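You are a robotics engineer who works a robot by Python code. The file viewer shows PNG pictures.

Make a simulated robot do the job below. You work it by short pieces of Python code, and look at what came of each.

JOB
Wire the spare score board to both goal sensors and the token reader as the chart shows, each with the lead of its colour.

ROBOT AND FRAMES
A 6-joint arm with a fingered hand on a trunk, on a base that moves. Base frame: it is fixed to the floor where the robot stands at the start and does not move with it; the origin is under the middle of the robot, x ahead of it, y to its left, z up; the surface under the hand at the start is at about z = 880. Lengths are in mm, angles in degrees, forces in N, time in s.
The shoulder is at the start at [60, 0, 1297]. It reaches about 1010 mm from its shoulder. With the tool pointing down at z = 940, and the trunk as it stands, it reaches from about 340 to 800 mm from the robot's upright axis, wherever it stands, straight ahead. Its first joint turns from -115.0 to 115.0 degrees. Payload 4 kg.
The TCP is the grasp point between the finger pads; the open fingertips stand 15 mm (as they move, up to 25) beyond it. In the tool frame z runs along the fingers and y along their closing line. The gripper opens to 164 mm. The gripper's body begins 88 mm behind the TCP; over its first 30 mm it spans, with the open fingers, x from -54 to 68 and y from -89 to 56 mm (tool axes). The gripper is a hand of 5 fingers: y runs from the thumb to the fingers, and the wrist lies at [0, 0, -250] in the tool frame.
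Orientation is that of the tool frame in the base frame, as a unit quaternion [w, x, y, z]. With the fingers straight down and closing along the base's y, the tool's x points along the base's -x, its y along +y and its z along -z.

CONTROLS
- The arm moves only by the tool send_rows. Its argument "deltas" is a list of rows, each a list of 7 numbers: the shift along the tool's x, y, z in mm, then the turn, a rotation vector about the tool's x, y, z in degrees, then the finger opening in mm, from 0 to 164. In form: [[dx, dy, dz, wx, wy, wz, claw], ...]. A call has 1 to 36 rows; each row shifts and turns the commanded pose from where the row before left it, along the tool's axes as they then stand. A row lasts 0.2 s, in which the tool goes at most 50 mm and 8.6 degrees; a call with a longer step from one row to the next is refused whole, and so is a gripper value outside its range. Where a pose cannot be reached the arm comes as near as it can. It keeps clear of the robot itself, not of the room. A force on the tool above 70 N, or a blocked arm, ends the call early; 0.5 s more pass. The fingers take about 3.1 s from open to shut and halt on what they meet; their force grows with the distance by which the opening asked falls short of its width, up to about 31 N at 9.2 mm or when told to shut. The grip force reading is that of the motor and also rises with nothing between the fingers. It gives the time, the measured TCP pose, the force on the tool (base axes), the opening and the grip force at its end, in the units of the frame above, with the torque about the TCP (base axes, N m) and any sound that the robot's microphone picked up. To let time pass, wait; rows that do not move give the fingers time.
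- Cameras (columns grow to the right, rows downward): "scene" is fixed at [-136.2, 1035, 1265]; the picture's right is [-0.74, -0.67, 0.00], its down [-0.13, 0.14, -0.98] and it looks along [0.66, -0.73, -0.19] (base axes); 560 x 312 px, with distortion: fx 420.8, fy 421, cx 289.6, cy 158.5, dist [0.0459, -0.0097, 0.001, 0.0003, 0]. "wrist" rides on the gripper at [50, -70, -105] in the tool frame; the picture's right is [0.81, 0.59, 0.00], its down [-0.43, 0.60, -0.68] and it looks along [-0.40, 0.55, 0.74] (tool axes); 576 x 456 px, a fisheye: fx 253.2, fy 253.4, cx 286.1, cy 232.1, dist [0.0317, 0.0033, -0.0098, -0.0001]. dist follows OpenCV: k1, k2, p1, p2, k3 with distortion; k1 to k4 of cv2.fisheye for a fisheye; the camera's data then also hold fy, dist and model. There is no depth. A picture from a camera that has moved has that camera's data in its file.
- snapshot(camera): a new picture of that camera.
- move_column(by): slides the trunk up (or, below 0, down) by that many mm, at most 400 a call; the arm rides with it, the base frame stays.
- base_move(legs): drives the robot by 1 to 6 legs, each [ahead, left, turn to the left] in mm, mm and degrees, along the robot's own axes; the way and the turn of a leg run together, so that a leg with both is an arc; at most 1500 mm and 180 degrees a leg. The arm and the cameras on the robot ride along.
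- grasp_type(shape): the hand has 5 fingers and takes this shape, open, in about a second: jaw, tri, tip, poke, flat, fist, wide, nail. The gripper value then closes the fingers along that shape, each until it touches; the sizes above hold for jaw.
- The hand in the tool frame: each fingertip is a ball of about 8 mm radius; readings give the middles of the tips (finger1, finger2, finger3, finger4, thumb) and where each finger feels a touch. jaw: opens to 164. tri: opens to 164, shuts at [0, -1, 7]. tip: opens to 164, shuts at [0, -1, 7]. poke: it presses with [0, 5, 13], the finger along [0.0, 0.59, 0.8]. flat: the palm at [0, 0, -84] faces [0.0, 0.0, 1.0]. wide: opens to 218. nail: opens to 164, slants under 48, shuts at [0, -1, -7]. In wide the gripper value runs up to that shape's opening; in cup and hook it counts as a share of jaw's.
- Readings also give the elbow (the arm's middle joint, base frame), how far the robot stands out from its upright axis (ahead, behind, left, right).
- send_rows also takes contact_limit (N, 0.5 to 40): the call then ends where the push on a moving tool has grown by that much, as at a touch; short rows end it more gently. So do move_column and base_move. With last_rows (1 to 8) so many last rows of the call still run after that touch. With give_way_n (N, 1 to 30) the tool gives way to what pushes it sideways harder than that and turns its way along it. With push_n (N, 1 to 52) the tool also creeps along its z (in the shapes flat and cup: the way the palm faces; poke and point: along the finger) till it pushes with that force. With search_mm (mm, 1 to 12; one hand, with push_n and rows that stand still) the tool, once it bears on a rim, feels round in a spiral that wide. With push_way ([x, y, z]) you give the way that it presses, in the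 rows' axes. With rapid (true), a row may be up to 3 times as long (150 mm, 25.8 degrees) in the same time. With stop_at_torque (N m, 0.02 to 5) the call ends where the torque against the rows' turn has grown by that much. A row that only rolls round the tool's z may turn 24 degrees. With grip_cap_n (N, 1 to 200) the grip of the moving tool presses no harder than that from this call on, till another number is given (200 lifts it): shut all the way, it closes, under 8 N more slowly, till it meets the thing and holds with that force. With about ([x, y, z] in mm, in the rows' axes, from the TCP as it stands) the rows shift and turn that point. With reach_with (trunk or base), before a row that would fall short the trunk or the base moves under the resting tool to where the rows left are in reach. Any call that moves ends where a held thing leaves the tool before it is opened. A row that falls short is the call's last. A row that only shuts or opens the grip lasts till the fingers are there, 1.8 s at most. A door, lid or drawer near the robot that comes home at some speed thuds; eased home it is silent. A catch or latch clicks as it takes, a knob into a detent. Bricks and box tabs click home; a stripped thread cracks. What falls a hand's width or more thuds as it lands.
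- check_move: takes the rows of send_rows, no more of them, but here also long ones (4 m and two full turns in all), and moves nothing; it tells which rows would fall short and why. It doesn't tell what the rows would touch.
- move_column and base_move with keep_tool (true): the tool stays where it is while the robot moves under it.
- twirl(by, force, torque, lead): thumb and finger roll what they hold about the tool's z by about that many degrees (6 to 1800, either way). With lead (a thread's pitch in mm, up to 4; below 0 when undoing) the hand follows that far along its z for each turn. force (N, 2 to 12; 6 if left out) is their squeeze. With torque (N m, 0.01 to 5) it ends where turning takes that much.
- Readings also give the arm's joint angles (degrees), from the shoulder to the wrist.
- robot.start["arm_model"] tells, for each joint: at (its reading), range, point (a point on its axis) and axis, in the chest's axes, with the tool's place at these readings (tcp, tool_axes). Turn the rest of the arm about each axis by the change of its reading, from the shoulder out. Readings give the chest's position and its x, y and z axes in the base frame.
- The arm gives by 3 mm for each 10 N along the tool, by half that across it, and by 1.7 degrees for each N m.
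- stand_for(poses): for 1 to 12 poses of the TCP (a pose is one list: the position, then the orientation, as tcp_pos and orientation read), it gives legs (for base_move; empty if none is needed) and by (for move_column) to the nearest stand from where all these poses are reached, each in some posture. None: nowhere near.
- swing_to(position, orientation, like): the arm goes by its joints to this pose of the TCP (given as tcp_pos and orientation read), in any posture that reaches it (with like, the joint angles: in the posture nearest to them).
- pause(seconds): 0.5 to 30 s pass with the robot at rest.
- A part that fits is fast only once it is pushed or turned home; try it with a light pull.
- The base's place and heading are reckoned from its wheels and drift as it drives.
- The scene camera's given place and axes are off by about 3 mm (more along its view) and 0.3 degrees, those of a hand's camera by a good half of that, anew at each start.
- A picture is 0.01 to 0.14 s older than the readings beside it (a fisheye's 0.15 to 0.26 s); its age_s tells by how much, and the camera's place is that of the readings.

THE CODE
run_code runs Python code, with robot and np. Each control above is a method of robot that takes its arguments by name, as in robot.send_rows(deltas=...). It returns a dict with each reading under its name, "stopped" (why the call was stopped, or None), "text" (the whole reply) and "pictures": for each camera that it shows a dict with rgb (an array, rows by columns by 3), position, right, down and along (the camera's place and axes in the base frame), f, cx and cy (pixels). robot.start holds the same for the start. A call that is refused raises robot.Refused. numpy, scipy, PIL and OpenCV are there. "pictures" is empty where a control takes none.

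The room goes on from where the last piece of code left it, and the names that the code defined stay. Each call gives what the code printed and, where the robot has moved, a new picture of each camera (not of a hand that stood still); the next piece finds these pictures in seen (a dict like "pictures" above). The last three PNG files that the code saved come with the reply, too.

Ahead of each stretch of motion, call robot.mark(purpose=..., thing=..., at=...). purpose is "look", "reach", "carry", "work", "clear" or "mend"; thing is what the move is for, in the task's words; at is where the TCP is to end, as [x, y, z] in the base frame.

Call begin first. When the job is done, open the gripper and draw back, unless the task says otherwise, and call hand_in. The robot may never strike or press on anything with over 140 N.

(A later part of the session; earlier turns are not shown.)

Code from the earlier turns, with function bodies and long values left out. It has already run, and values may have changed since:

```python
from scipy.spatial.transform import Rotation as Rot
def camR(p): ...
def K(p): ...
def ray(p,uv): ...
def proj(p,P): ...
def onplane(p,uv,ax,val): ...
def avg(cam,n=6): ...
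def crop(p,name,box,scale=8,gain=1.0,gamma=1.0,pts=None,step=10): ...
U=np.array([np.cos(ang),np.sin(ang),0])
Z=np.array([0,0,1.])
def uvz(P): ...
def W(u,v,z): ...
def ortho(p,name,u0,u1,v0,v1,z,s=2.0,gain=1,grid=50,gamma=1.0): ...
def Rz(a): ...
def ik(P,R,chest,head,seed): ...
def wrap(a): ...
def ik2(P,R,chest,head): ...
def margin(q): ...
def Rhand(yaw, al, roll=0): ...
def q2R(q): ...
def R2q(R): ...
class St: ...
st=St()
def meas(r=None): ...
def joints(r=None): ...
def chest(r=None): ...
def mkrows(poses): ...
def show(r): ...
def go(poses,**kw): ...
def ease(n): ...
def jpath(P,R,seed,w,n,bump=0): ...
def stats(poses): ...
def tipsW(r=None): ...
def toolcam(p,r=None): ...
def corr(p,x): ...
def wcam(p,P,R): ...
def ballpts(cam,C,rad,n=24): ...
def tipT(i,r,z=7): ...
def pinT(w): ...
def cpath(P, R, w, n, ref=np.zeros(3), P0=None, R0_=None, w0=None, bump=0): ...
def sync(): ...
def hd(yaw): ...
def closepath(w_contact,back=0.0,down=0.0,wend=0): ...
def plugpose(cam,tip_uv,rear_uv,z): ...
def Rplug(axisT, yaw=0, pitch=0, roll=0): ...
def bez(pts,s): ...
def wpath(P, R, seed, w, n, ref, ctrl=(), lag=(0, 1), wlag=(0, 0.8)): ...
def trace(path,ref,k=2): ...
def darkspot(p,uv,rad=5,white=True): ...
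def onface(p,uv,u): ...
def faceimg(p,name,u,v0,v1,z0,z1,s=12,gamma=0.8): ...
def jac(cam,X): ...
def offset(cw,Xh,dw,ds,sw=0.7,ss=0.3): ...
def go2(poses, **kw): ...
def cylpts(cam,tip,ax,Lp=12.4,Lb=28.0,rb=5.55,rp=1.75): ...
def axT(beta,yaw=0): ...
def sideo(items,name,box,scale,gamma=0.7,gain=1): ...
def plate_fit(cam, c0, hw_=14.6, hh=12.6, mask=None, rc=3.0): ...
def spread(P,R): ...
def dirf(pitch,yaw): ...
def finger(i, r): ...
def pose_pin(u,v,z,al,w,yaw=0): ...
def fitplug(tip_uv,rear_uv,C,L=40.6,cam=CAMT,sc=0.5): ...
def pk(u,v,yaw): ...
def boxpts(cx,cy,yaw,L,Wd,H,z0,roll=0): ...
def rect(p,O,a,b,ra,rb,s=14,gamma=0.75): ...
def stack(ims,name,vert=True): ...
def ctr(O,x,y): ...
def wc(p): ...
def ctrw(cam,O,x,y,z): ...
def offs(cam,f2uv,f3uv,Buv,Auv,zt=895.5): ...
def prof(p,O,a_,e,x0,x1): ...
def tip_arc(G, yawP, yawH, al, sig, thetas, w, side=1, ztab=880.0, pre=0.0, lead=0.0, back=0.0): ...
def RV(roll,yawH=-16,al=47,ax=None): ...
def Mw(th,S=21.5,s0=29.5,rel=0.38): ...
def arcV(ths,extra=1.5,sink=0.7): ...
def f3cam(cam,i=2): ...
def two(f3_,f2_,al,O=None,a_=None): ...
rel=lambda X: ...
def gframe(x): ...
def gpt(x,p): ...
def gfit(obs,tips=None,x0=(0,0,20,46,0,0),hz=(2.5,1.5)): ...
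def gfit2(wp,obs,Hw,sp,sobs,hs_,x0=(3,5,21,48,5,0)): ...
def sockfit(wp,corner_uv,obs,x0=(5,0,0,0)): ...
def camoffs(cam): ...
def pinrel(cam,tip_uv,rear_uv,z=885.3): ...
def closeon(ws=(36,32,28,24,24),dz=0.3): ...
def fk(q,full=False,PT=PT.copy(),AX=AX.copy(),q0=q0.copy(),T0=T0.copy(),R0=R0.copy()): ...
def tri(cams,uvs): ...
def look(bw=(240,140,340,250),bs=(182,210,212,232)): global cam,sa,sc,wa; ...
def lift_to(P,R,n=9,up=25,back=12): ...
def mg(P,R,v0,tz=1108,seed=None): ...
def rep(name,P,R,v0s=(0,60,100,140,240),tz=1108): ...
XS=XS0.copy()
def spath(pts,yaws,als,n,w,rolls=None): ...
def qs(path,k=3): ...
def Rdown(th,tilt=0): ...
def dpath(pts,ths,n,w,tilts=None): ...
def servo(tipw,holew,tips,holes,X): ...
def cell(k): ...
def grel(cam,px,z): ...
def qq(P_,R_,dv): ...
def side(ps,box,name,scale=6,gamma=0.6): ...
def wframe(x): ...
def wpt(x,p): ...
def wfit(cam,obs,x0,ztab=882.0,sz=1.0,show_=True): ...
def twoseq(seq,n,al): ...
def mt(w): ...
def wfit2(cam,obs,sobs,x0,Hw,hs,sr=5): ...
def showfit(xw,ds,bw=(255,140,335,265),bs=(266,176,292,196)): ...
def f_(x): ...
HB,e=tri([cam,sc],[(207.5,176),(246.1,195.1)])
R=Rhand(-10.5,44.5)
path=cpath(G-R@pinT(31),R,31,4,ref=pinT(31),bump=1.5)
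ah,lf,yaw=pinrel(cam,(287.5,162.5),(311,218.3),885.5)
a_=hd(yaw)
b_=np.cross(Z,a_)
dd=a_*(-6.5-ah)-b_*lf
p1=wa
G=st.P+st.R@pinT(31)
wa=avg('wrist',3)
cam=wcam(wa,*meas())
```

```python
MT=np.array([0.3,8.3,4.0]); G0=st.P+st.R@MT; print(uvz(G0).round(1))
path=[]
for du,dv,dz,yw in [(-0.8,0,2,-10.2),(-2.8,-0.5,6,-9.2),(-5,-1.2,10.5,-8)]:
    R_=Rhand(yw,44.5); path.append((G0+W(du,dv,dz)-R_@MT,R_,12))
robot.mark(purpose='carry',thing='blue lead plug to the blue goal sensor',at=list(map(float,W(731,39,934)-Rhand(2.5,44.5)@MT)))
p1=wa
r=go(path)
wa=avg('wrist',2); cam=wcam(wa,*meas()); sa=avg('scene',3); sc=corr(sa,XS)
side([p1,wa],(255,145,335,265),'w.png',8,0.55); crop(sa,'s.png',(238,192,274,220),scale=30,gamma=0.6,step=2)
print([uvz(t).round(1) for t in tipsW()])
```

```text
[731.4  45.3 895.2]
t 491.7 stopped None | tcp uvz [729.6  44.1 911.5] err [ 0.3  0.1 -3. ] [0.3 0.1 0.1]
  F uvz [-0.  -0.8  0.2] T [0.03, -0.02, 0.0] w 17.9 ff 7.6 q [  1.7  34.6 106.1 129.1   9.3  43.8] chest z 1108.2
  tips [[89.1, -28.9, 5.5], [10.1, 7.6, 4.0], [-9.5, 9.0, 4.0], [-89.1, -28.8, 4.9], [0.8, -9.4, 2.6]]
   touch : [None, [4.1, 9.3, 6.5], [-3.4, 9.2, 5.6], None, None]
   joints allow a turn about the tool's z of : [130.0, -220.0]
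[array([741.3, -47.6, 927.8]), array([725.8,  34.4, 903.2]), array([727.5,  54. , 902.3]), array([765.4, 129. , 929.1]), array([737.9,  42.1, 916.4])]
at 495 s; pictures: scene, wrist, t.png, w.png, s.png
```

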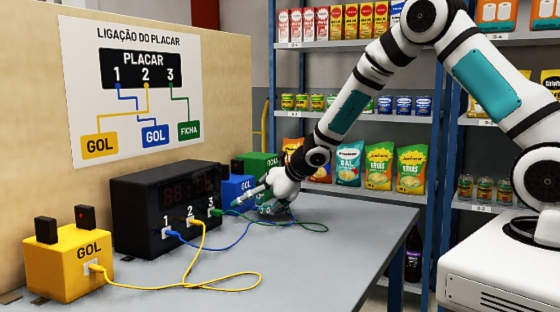

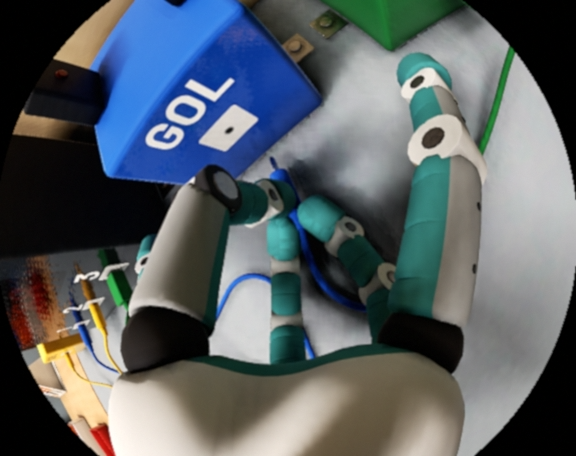

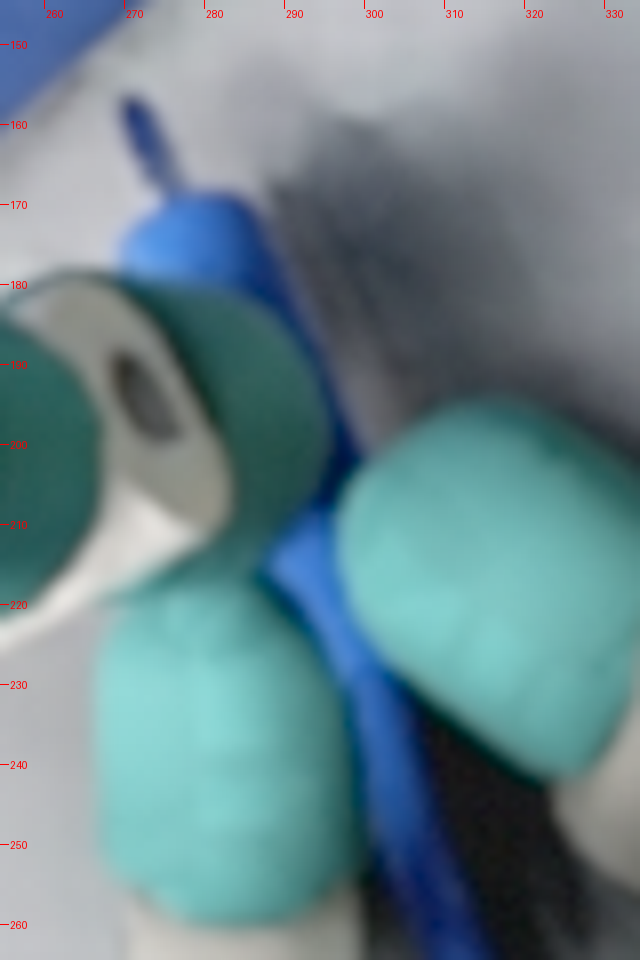

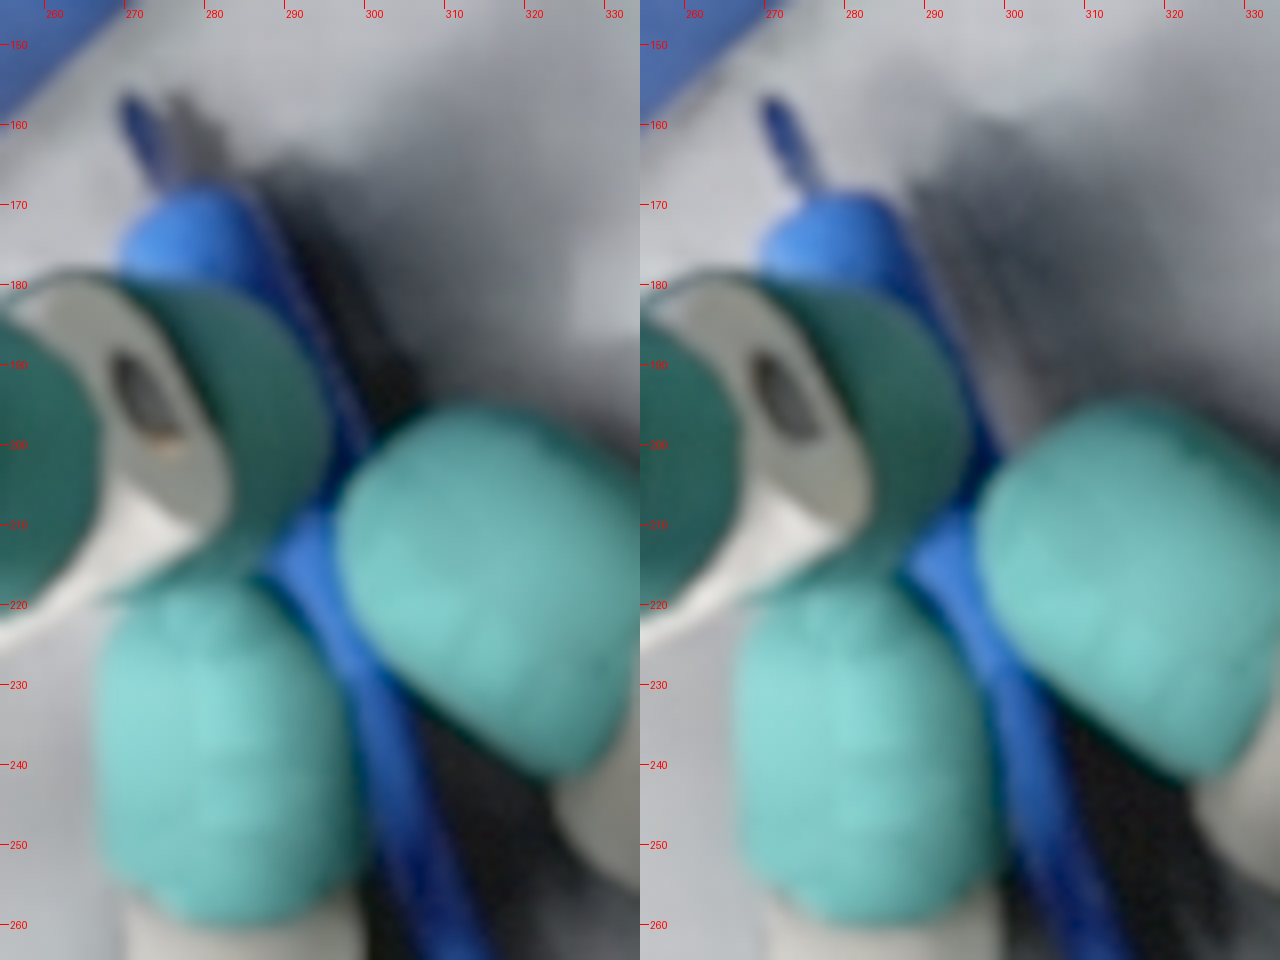

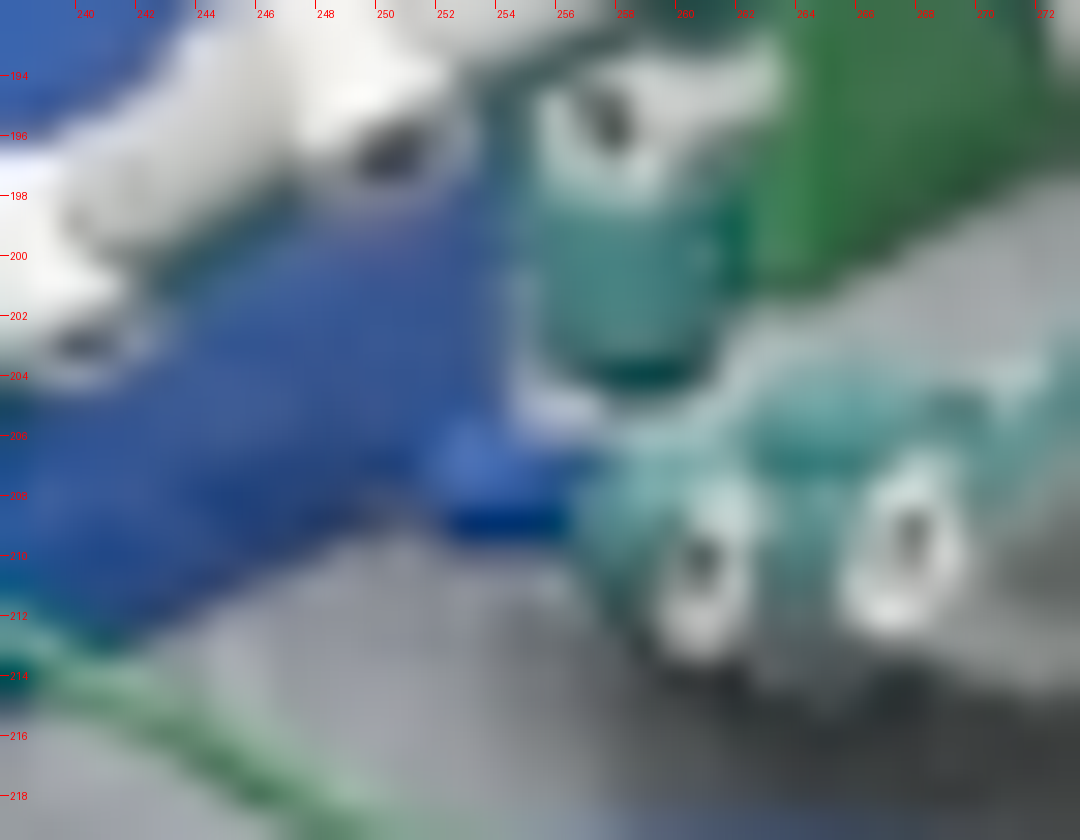

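```python
Fr,e=tri([cam,sc],[(278.7,173),(252.2,207.7)]); print('front',uvz(Fr).round(1),e)
Pm,Rm=meas(); M=Pm+Rm@MT; print('pinch',uvz(M).round(1))
for z in (896,898,900): print(z,'relief',uvz(onplane(cam,[(294.5,219)],2,z)[0]).round(1),'tip',uvz(onplane(cam,[(270.3,156.3)],2,Fr[2]+(Fr[2]-z)*0.42)[0]).round(1))
print(uvz(camoffs(cam)))
```

```text
front [762.5  40.5 893.2] [array([-1.7, -1. ]), array([0.4, 0.2])]
pinch [726.7  44.2 902.8]
896 relief [730.6  46.7 896. ] tip [774.8  38.6 892.1]
898 relief [730.1  45.9 898. ] tip [775.2  38.9 891.3]
900 relief [729.6  45.2 900. ] tip [775.7  39.1 890.4]
[-0.71323167 -0.75711297  0.        ]
at 495 s; pictures: none, as the robot has not moved
```

```python
T_=onplane(cam,[(270.3,156.3)],2,892.8)[0]; tT=Rm.T@(T_-Pm); print(uvz(T_).round(1),tT.round(1))
a=st.P+st.R@tT; b=a+(W(778.8,38.7,927.8)-T_)+Z*1.0; R1=Rhand(2,37.5); rv=Rot.from_matrix(R1@st.R.T).as_rotvec(); path=[]
for s_ in ease(9):
    k=min(1,s_/0.8); k=k*k*(3-2*k)*0.5+0.5*k
    R_=Rot.from_rotvec(rv*k).as_matrix()@st.R
    path.append((bez([a,a+Z*22-U*4,b-U*15+Z*0.5,b],s_)-R_@tT,R_,12))
stats(path); trace(path,tT,1); qs(path,3)
r=go(path)
wa=avg('wrist',3); cam=wcam(wa,*meas()); sa=avg('scene',8); sc=corr(sa,XS)
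crop(wa,'w.png',(248,125,318,235),scale=11,gamma=0.6,step=5); crop(sa,'s.png',(240,186,266,204),scale=42,gamma=0.6,step=2)
Pm,Rm=meas(); print(uvz(Pm+Rm@tT).round(1),[uvz(t).round(1) for t in tipsW()])
```

```text
[774.4  38.4 892.8] [ -0.5 -18.3  45.3]
n 9 max step 7.6 2.8
[774.  38. 898.] dip 44.0 yaw -8.0 roll -0.0 f1 [731. -71. 950.] f4 [762. 154. 950.] 12
[772.  38. 904.] dip 44.0 yaw -7.0 roll -0.0 f1 [731. -71. 956.] f4 [758. 153. 956.] 12
[771.  38. 912.] dip 42.0 yaw -5.0 roll -0.0 f1 [732. -73. 963.] f4 [751. 153. 964.] 12
[769.  38. 919.] dip 41.0 yaw -2.0 roll -0.0 f1 [734. -74. 970.] f4 [744. 152. 970.] 12
[769.  38. 925.] dip 39.0 yaw -0.0 roll -0.0 f1 [737. -75. 974.] f4 [738. 151. 975.] 12
[770.  38. 929.] dip 38.0 yaw 1.0 roll -0.0 f1 [740. -76. 978.] f4 [735. 150. 978.] 12
[774.  38. 931.] dip 38.0 yaw 2.0 roll 0.0 f1 [744. -76. 980.] f4 [736. 150. 980.] 12
[777.  38. 932.] dip 38.0 yaw 2.0 roll 0.0 f1 [748. -76. 981.] f4 [740. 150. 981.] 12
[779.  38. 932.] dip 38.0 yaw 2.0 roll 0.0 f1 [749. -76. 981.] f4 [741. 150. 981.] 12
[  3.  33. 108. 124.  13.  46.] 39 0.0
[  6.  32. 108. 119.  21.  45.] 39 0.0
[  6.  33. 107. 117.  21.  46.] 40 0.0
least 35
t 498.6 stopped None | tcp uvz [733.4  36.5 940.6] err [ 1.9  0.2 -4.2] [ 0.4 -0.2  0.1]
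  F uvz [-0.3  0.2  0.4] T [0.0, 0.03, 0.0] w 17.9 ff 7.9 q [  6.6  33.5 107.2 117.9  22.5  45. ] chest z 1108.2
  tips [[89.1, -28.9, 5.5], [10.1, 7.6, 4.0], [-9.5, 9.0, 4.0], [-89.1, -28.8, 4.9], [0.8, -9.4, 2.6]]
   touch : [None, [4.2, 9.6, 5.9], [-2.8, 8.5, 4.9], None, None]
   joints allow a turn about the tool's z of : [120.0, -220.0]
[780.5  38.8 927.9] [array([758.5, -51.8, 959.8]), array([732.4,  26.4, 932.1]), array([730.8,  46. , 931.1]), array([751.5, 126.3, 961.1]), array([741.2,  36. , 946.5])]
at 505 s; pictures: scene, wrist, w.png, s.png
```

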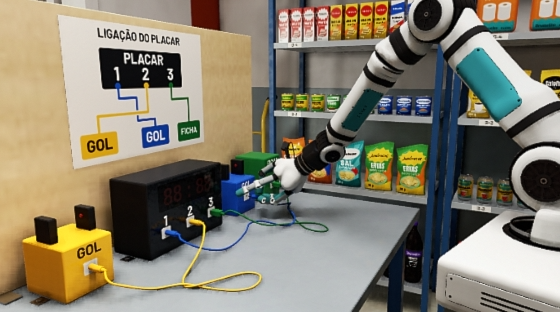

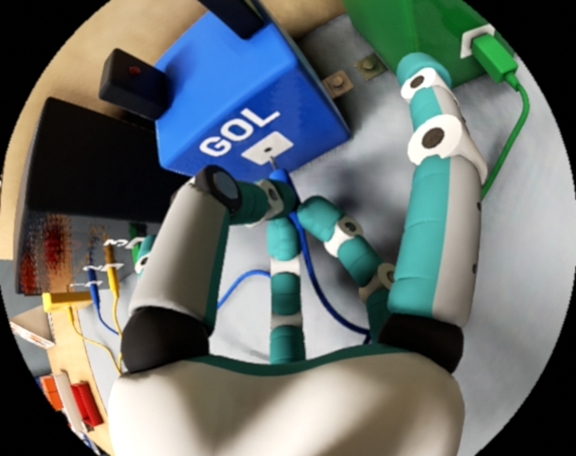

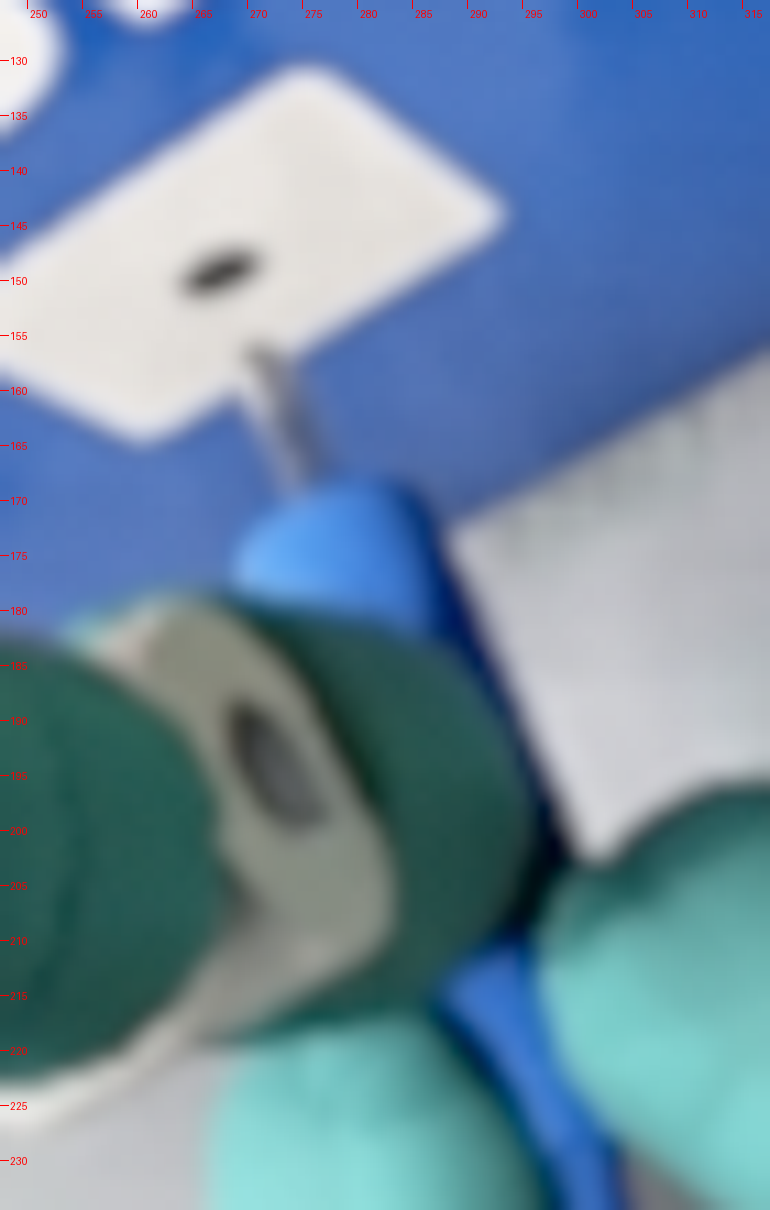

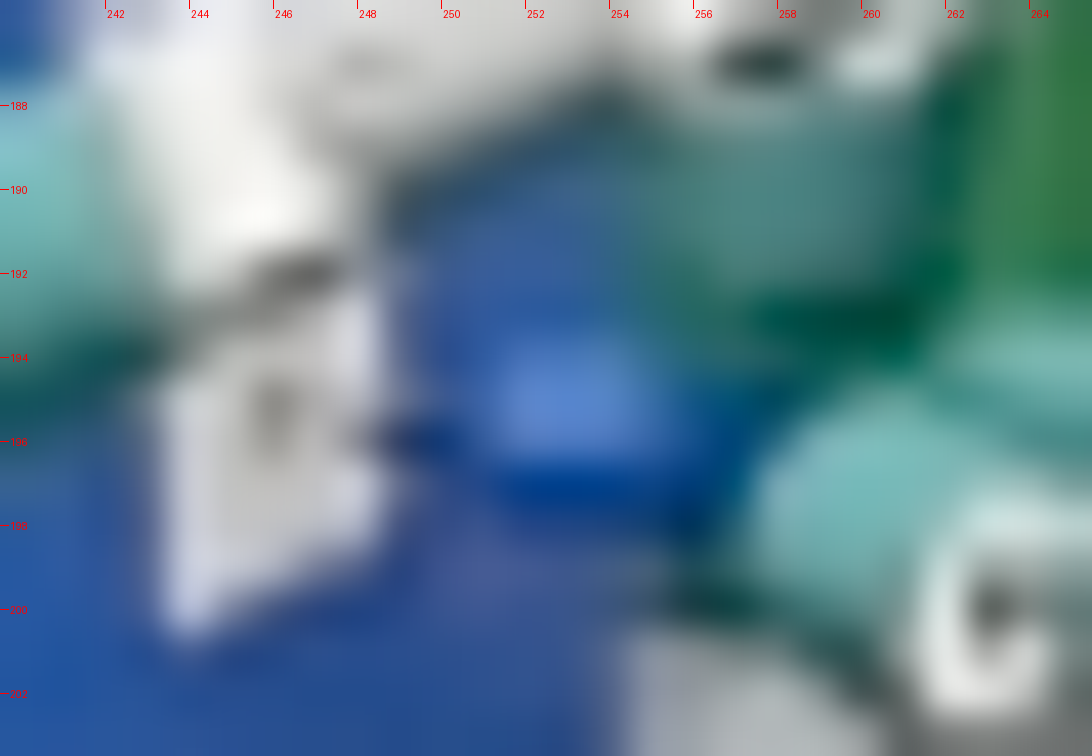

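```python
d=servo((270,156.3),(267.6,149.2),(247.5,195.55),(246.05,195.25),HB)
H,e=tri([cam,sc],[(267.6,149.2),(246.05,195.25)]); print('hole',uvz(H).round(1),e)
# the socket's axis drawn into both pictures
axp=np.array([H-U*k for k in (0,5,10,19,33,46,53)])
print(proj(cam,axp).round(1)); print(proj(sc,axp).round(2))
crop(wa,'w.png',(255,138,310,232),scale=13,gamma=0.6,step=5,pts=proj(cam,axp))
crop(sa,'s.png',(242,190,262,201),scale=56,gamma=0.6,step=1,pts=proj(sc,axp))
im=sa['rgb']; np.set_printoptions(linewidth=200)
print(np.asarray(im)[192:200,244:256,0].round(0).astype(int)); print(np.asarray(im)[192:200,244:256,2].round(0).astype(int))
```

```text
delta [ 5.5 -0.3  0.4] res [ 0.03  0.02 -0.12 -0.1 ]
[[-0.44 -1.21 -0.83]
 [-1.2   0.79 -0.5 ]
 [-0.3  -0.19 -0.01]
 [-0.04  0.09 -0.34]]
hole [785.7  38.5 927.7] [array([0.8, 0.7]), array([-0.2, -0.1])]
[[268.4 149.9]
 [270.6 155.9]
 [273.  162.1]
 [277.4 173.8]
 [284.6 193.1]
 [291.7 212.2]
 [295.6 222.9]]
[[245.87 195.1 ]
 [247.35 195.32]
 [248.83 195.54]
 [251.51 195.94]
 [255.72 196.56]
 [259.67 197.14]
 [261.81 197.46]]
[[161 156  83  55  88  55  25  21  20  19  16  14]
 [ 75  88  89 126 166  48  19  17  14  13  14  12]
 [ 75 142 149 162 179  53  15  16  30  30  31  18]
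 [160 160  98 134 140  60  24  24  45  42  40  21]
 [164 156 116 146  92  19   4  17  36  33  31  17]
 [164 162 157 161 163  52  17   9   1   0   0   2]
 [163 164 158 148 127  30  18  20  10   8   6   3]
 [164 163 129  72  41  14  22  29  26  23  26  26]]
[[170 156  80  56 103  98  96 108 112 106  88  66]
 [ 87  88  86 126 183  96  96 112 117 112  98  72]
 [ 86 142 145 160 194 100  93 117 147 150 137  99]
 [172 160  93 131 153 102  97 126 171 177 166 126]
 [179 155 110 144 106  58  72 112 152 159 152 124]
 [184 161 153 164 182  96  83  92  96  96  95  88]
 [186 170 164 163 160  84  87  96  89  86  78  65]
 [197 183 156 112  95  80  95 104 101  94  86  71]]
at 505 s; pictures: w.png, s.png
```

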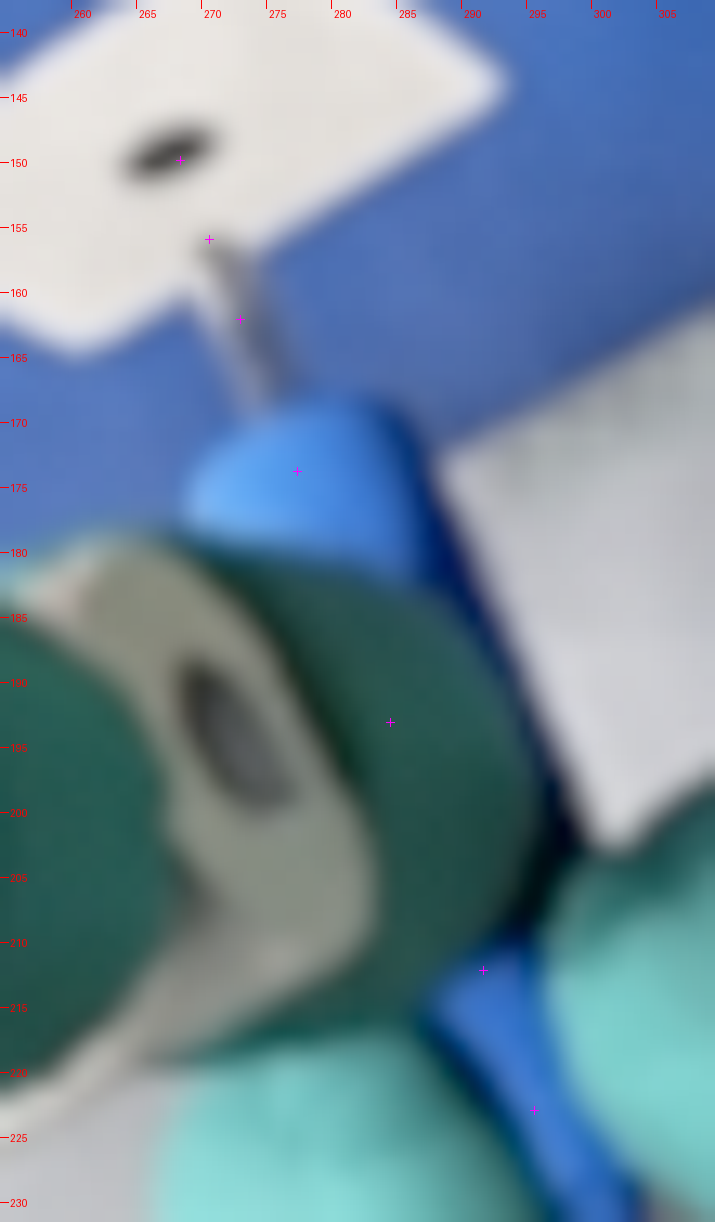

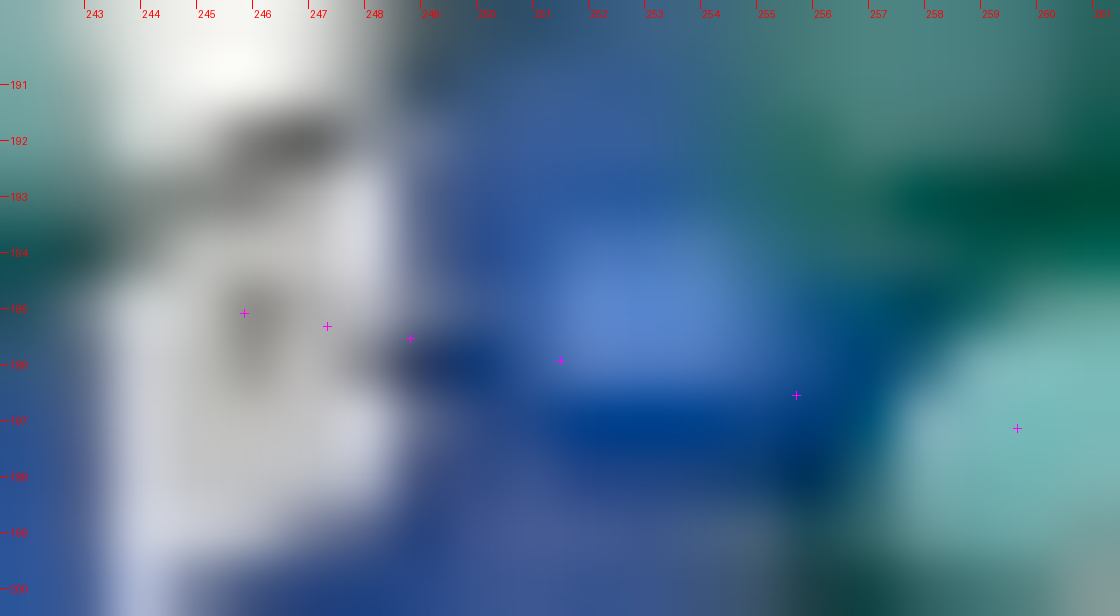

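```python
robot.mark(purpose='work',thing='blue lead plug into the blue goal sensor',at=list(map(float,meas()[0]+U*19)))
Pm0=meas()[0]; P0=st.P.copy()
r=go2([(P0+W(du,-0.2,0.3),st.R,12) for du in (1.7,3.4,5.0)],contact_limit=2.5)
wa=avg('wrist',3); cam=wcam(wa,*meas()); sa=avg('scene',6); sc=corr(sa,XS)
Pm,Rm=meas(); print('moved',uvz(Pm-Pm0).round(1))
axp=np.array([H-U*k for k in (0,5,10,14,28,41,48)])
crop(wa,'w.png',(255,138,310,232),scale=13,gamma=0.6,step=5,pts=proj(cam,axp)-[0.8,0.7])
crop(sa,'s.png',(242,190,262,201),scale=56,gamma=0.6,step=1,pts=proj(sc,axp)+[0.2,0.24])
print(np.asarray(sa['rgb'])[192:200,244:256,0].round(0).astype(int))
```

```text
t 506.1 stopped None | tcp uvz [735.8  37.1 942. ] err [-0.7  1.  -3.1] [ 0.5 -0.3  0.1]
  F uvz [-0.2  0.5  0.2] T [0.0, -0.02, 0.01] w 17.9 ff 8.1 q [  6.4  33.8 106.4 117.1  22.1  45.9] chest z 1108.2
  tips [[89.1, -28.9, 5.5], [10.1, 7.6, 4.0], [-9.5, 9.0, 4.0], [-89.1, -28.8, 4.9], [0.8, -9.4, 2.6]]
   touch : [None, [4.7, 9.3, 5.0], [-2.6, 9.0, 5.3], None, None]
   joints allow a turn about the tool's z of : [120.0, -220.0]
moved [2.3 0.6 1.4]
[[ 86  42  89 146 161  38  17  18  16  14  13  16]
 [123 131 146 153 160  36  13  23  15  12  14  15]
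 [156 151 134 136 148  42  19  42  32  31  26  10]
 [156 146  74  99 159  94  43  40  35  34  35   9]
 [158 149 106 126 139  45  26  26  25  28  25   4]
 [152 152 142 150 148  34   7   0   0   0   0   0]
 [154 156 152 148 124  28  11   7   5   8   9   7]
 [163 161 124  73  42  10   9  11  16  22  28  28]]
at 511 s; pictures: scene, wrist, w.png, s.png
```

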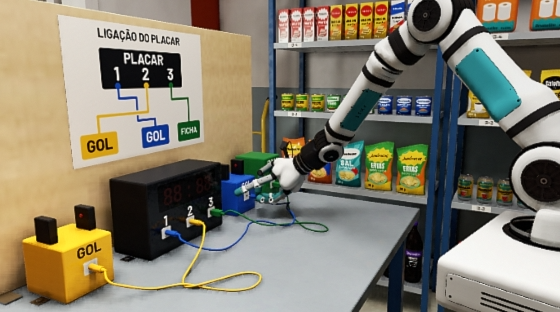

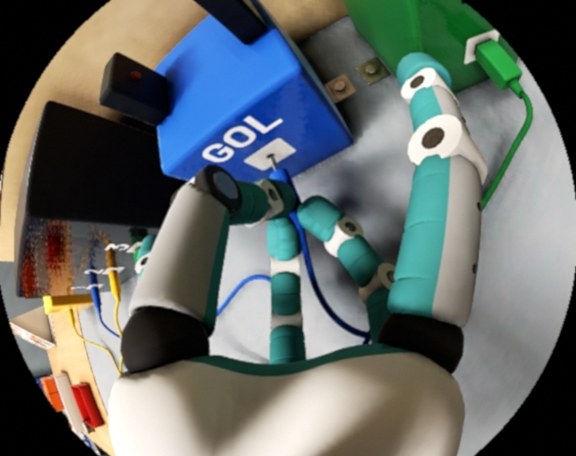

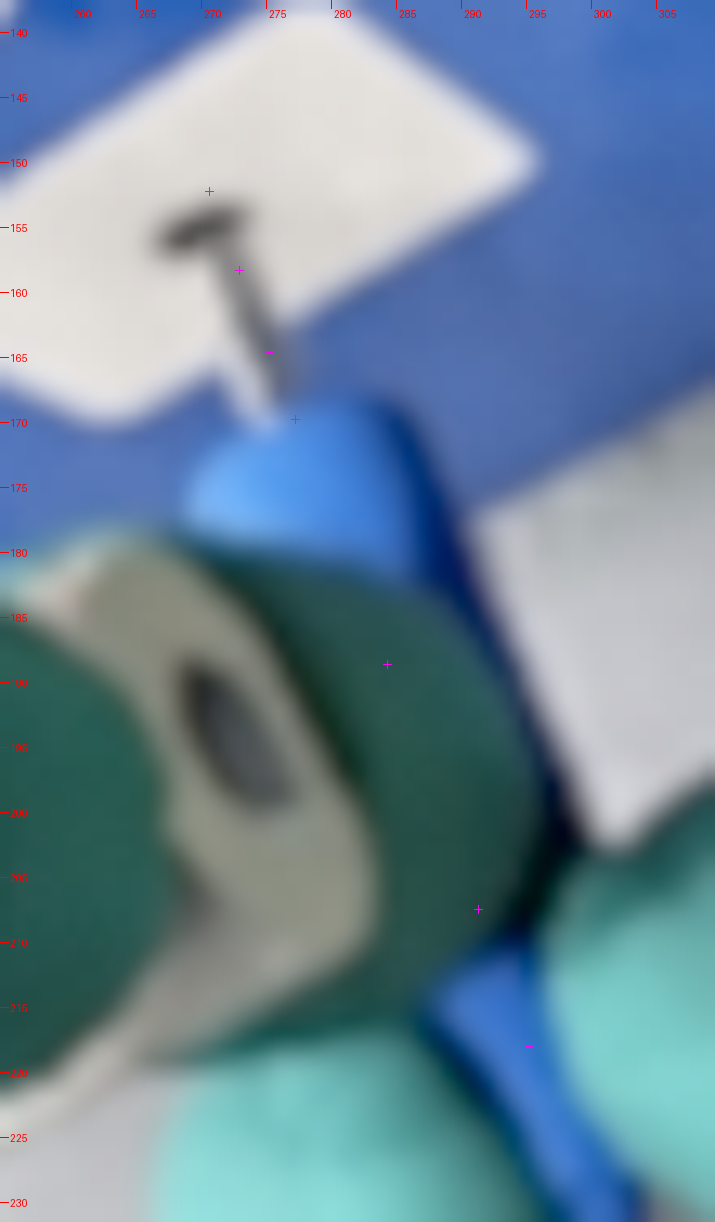

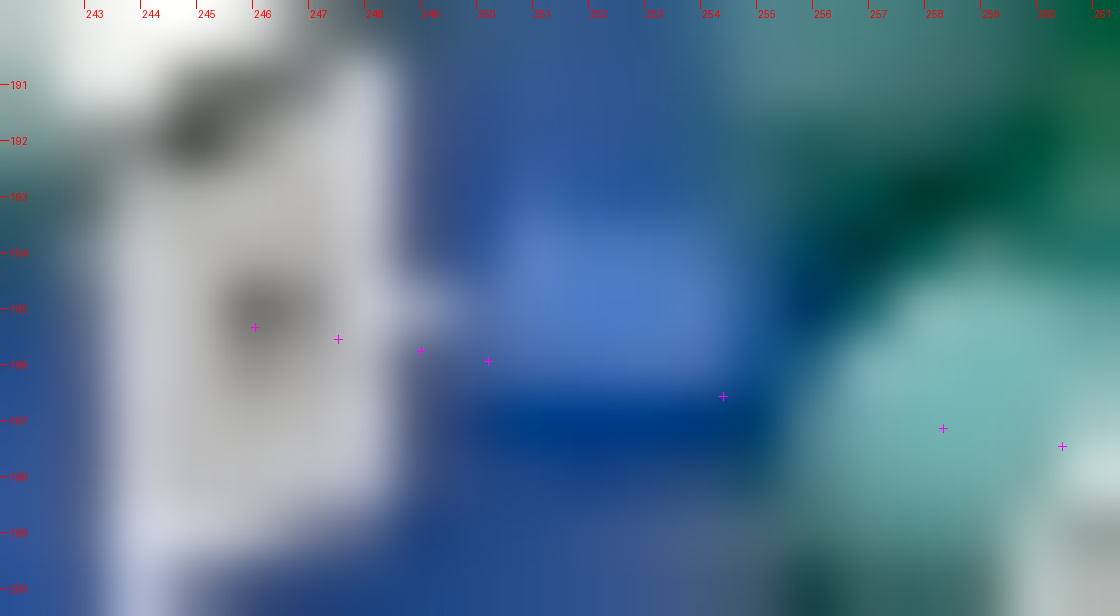

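```python
P0=st.P.copy()
r=go2([(P0+W(du,-0.1,-0.7),st.R,12) for du in (0.6,2.2,3.8,5.4,7.0)],contact_limit=3)
wa=avg('wrist',3); cam=wcam(wa,*meas()); sa=avg('scene',6); sc=corr(sa,XS)
Pm,Rm=meas(); print('moved',uvz(Pm-Pm0).round(1),'cmd',uvz(st.P-P0).round(1),[uvz(t).round(1) for t in tipsW()])
crop(wa,'w.png',(255,138,310,232),scale=13,gamma=0.6,step=5)
crop(sa,'s.png',(242,190,262,201),scale=56,gamma=0.6,step=1,pts=proj(sc,axp)+[0.2,0.24])
```

```text
t 514.5 stopped None | tcp uvz [743.   35.2 941.6] err [-0.5 -0.8 -2.8] [ 0.5 -0.1  0.1]
  F uvz [-2.5  0.5 -0.1] T [-0.04, 0.01, 0.02] w 17.9 ff 8.2 q [  6.2  34.6 105.1 116.1  21.7  47.2] chest z 1108.6
  tips [[89.1, -28.9, 5.5], [10.1, 7.6, 4.0], [-9.5, 9.0, 4.0], [-89.1, -28.8, 4.9], [0.8, -9.4, 2.6]]
   touch : [None, [3.8, 9.2, 6.4], [-4.3, 7.6, 6.9], None, None]
   joints allow a turn about the tool's z of : [120.0, -220.0]
moved [ 9.6 -1.4  1. ] cmd [ 7.  -0.1 -0.7] [array([768.1, -53.2, 960.6]), array([742. ,  25.1, 933.1]), array([740.4,  44.7, 932.1]), array([761.2, 124.8, 962.2]), array([750.8,  34.6, 947.5])]
at 519 s; pictures: scene, wrist, w.png, s.png
```

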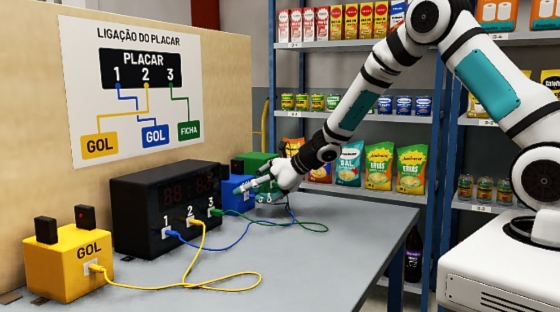

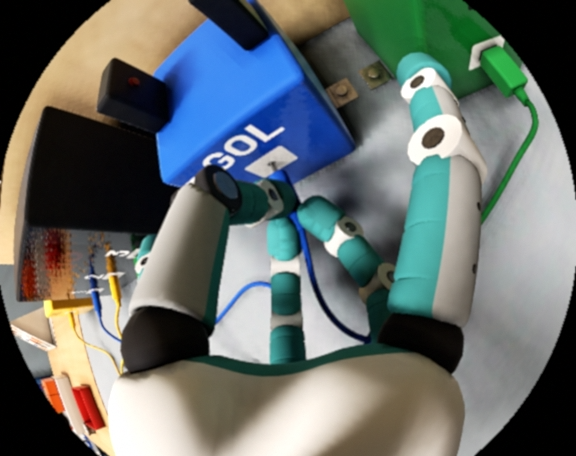

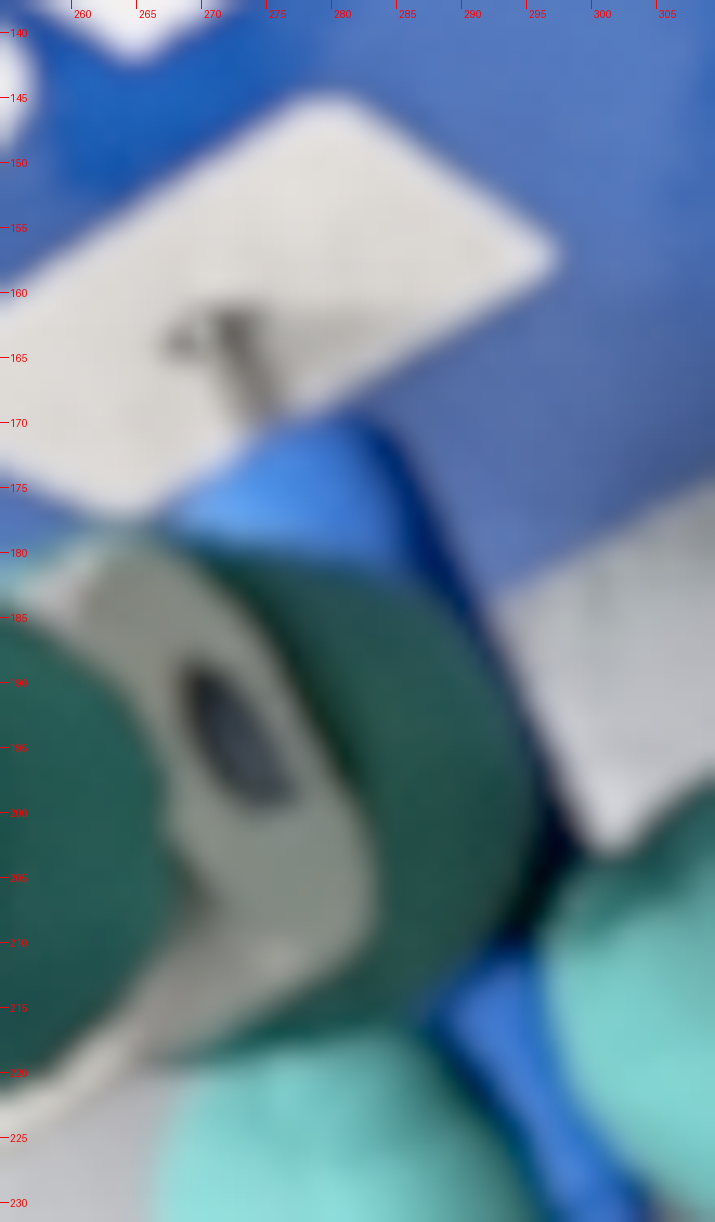

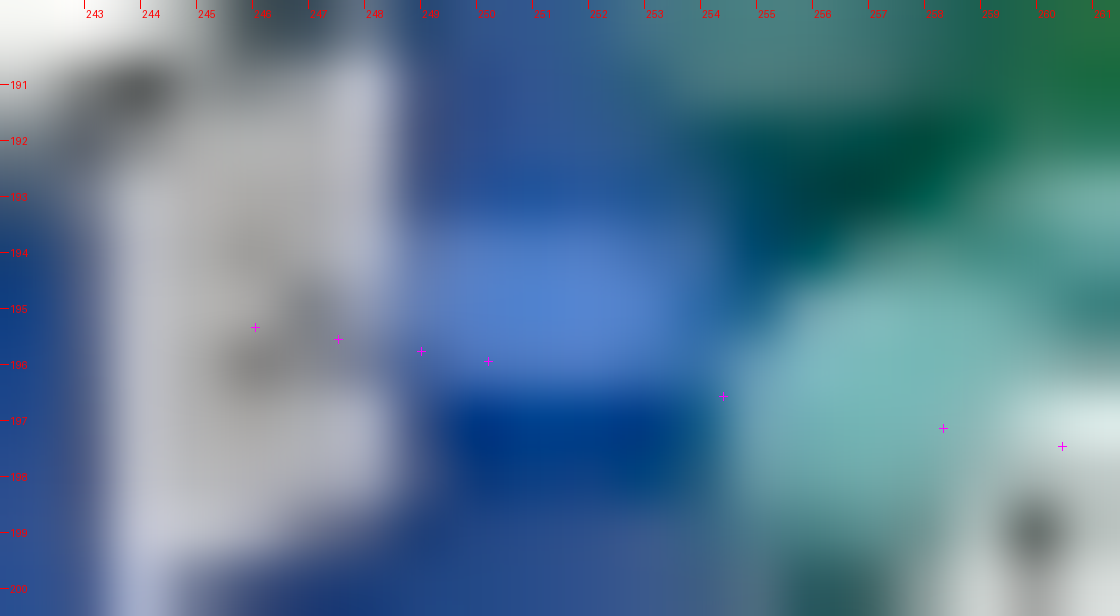

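```python
P0=st.P.copy(); p1=wa
r=go2([(P0+W(du,dv,-0.3),st.R,12) for du,dv in [(1.2,1.0),(2.8,1.5),(4.4,1.5),(6.0,1.5),(7.6,1.5)]],contact_limit=4.5)
wa=avg('wrist',3); cam=wcam(wa,*meas()); sa=avg('scene',6); sc=corr(sa,XS)
Pm,Rm=meas(); print('moved',uvz(Pm-Pm0).round(1),'cmd',uvz(st.P-P0).round(1),[uvz(t).round(1) for t in tipsW()])
side([p1,wa],(255,140,315,240),'w.png',11,0.6)
crop(sa,'s.png',(242,190,262,201),scale=56,gamma=0.6,step=1,pts=proj(sc,axp)+[0.2,0.24])
```

```text
t 523.1 stopped stopped in row 5: the force on the tool changed by as much as was asked; the commanded pose now lies on the row's line, as far along as the tool got | tcp uvz [745.9  36.7 940.9] err [-5.2 -0.9 -3.2] [0.3 0.  0.1]
  F uvz [-3.1  0.7  0.4] T [0.0, 0.02, 0.02] w 17.5 ff 4.7 q [  5.9  35.  104.3 115.4  21.1  48.2] chest z 1108.6
  tips [[99.6, -31.9, -0.8], [9.2, 10.2, 5.2], [-10.0, 10.1, 5.3], [-98.8, -31.4, -0.8], [0.0, -12.5, 4.0]]
   touch : [None, [4.0, 8.7, 8.3], [-5.5, 10.3, 7.4], None, None]
   joints allow a turn about the tool's z of : [120.0, -220.0]
   stopped in row 5 : the force on the tool changed by as much as was asked; the commanded pose now lies on the row's line, as far along as the tool got
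moved [12.5  0.1  0.3] cmd [ 2.9  1.5 -0.3] [array([768.3, -62.3, 966.2]), array([744.2,  27.4, 929.6]), array([743.6,  46.6, 929.7]), array([760.8, 135.9, 966.8]), array([756.7,  37. , 948.4])]
at 523 s; pictures: scene, wrist, t.png, w.png, s.png
```

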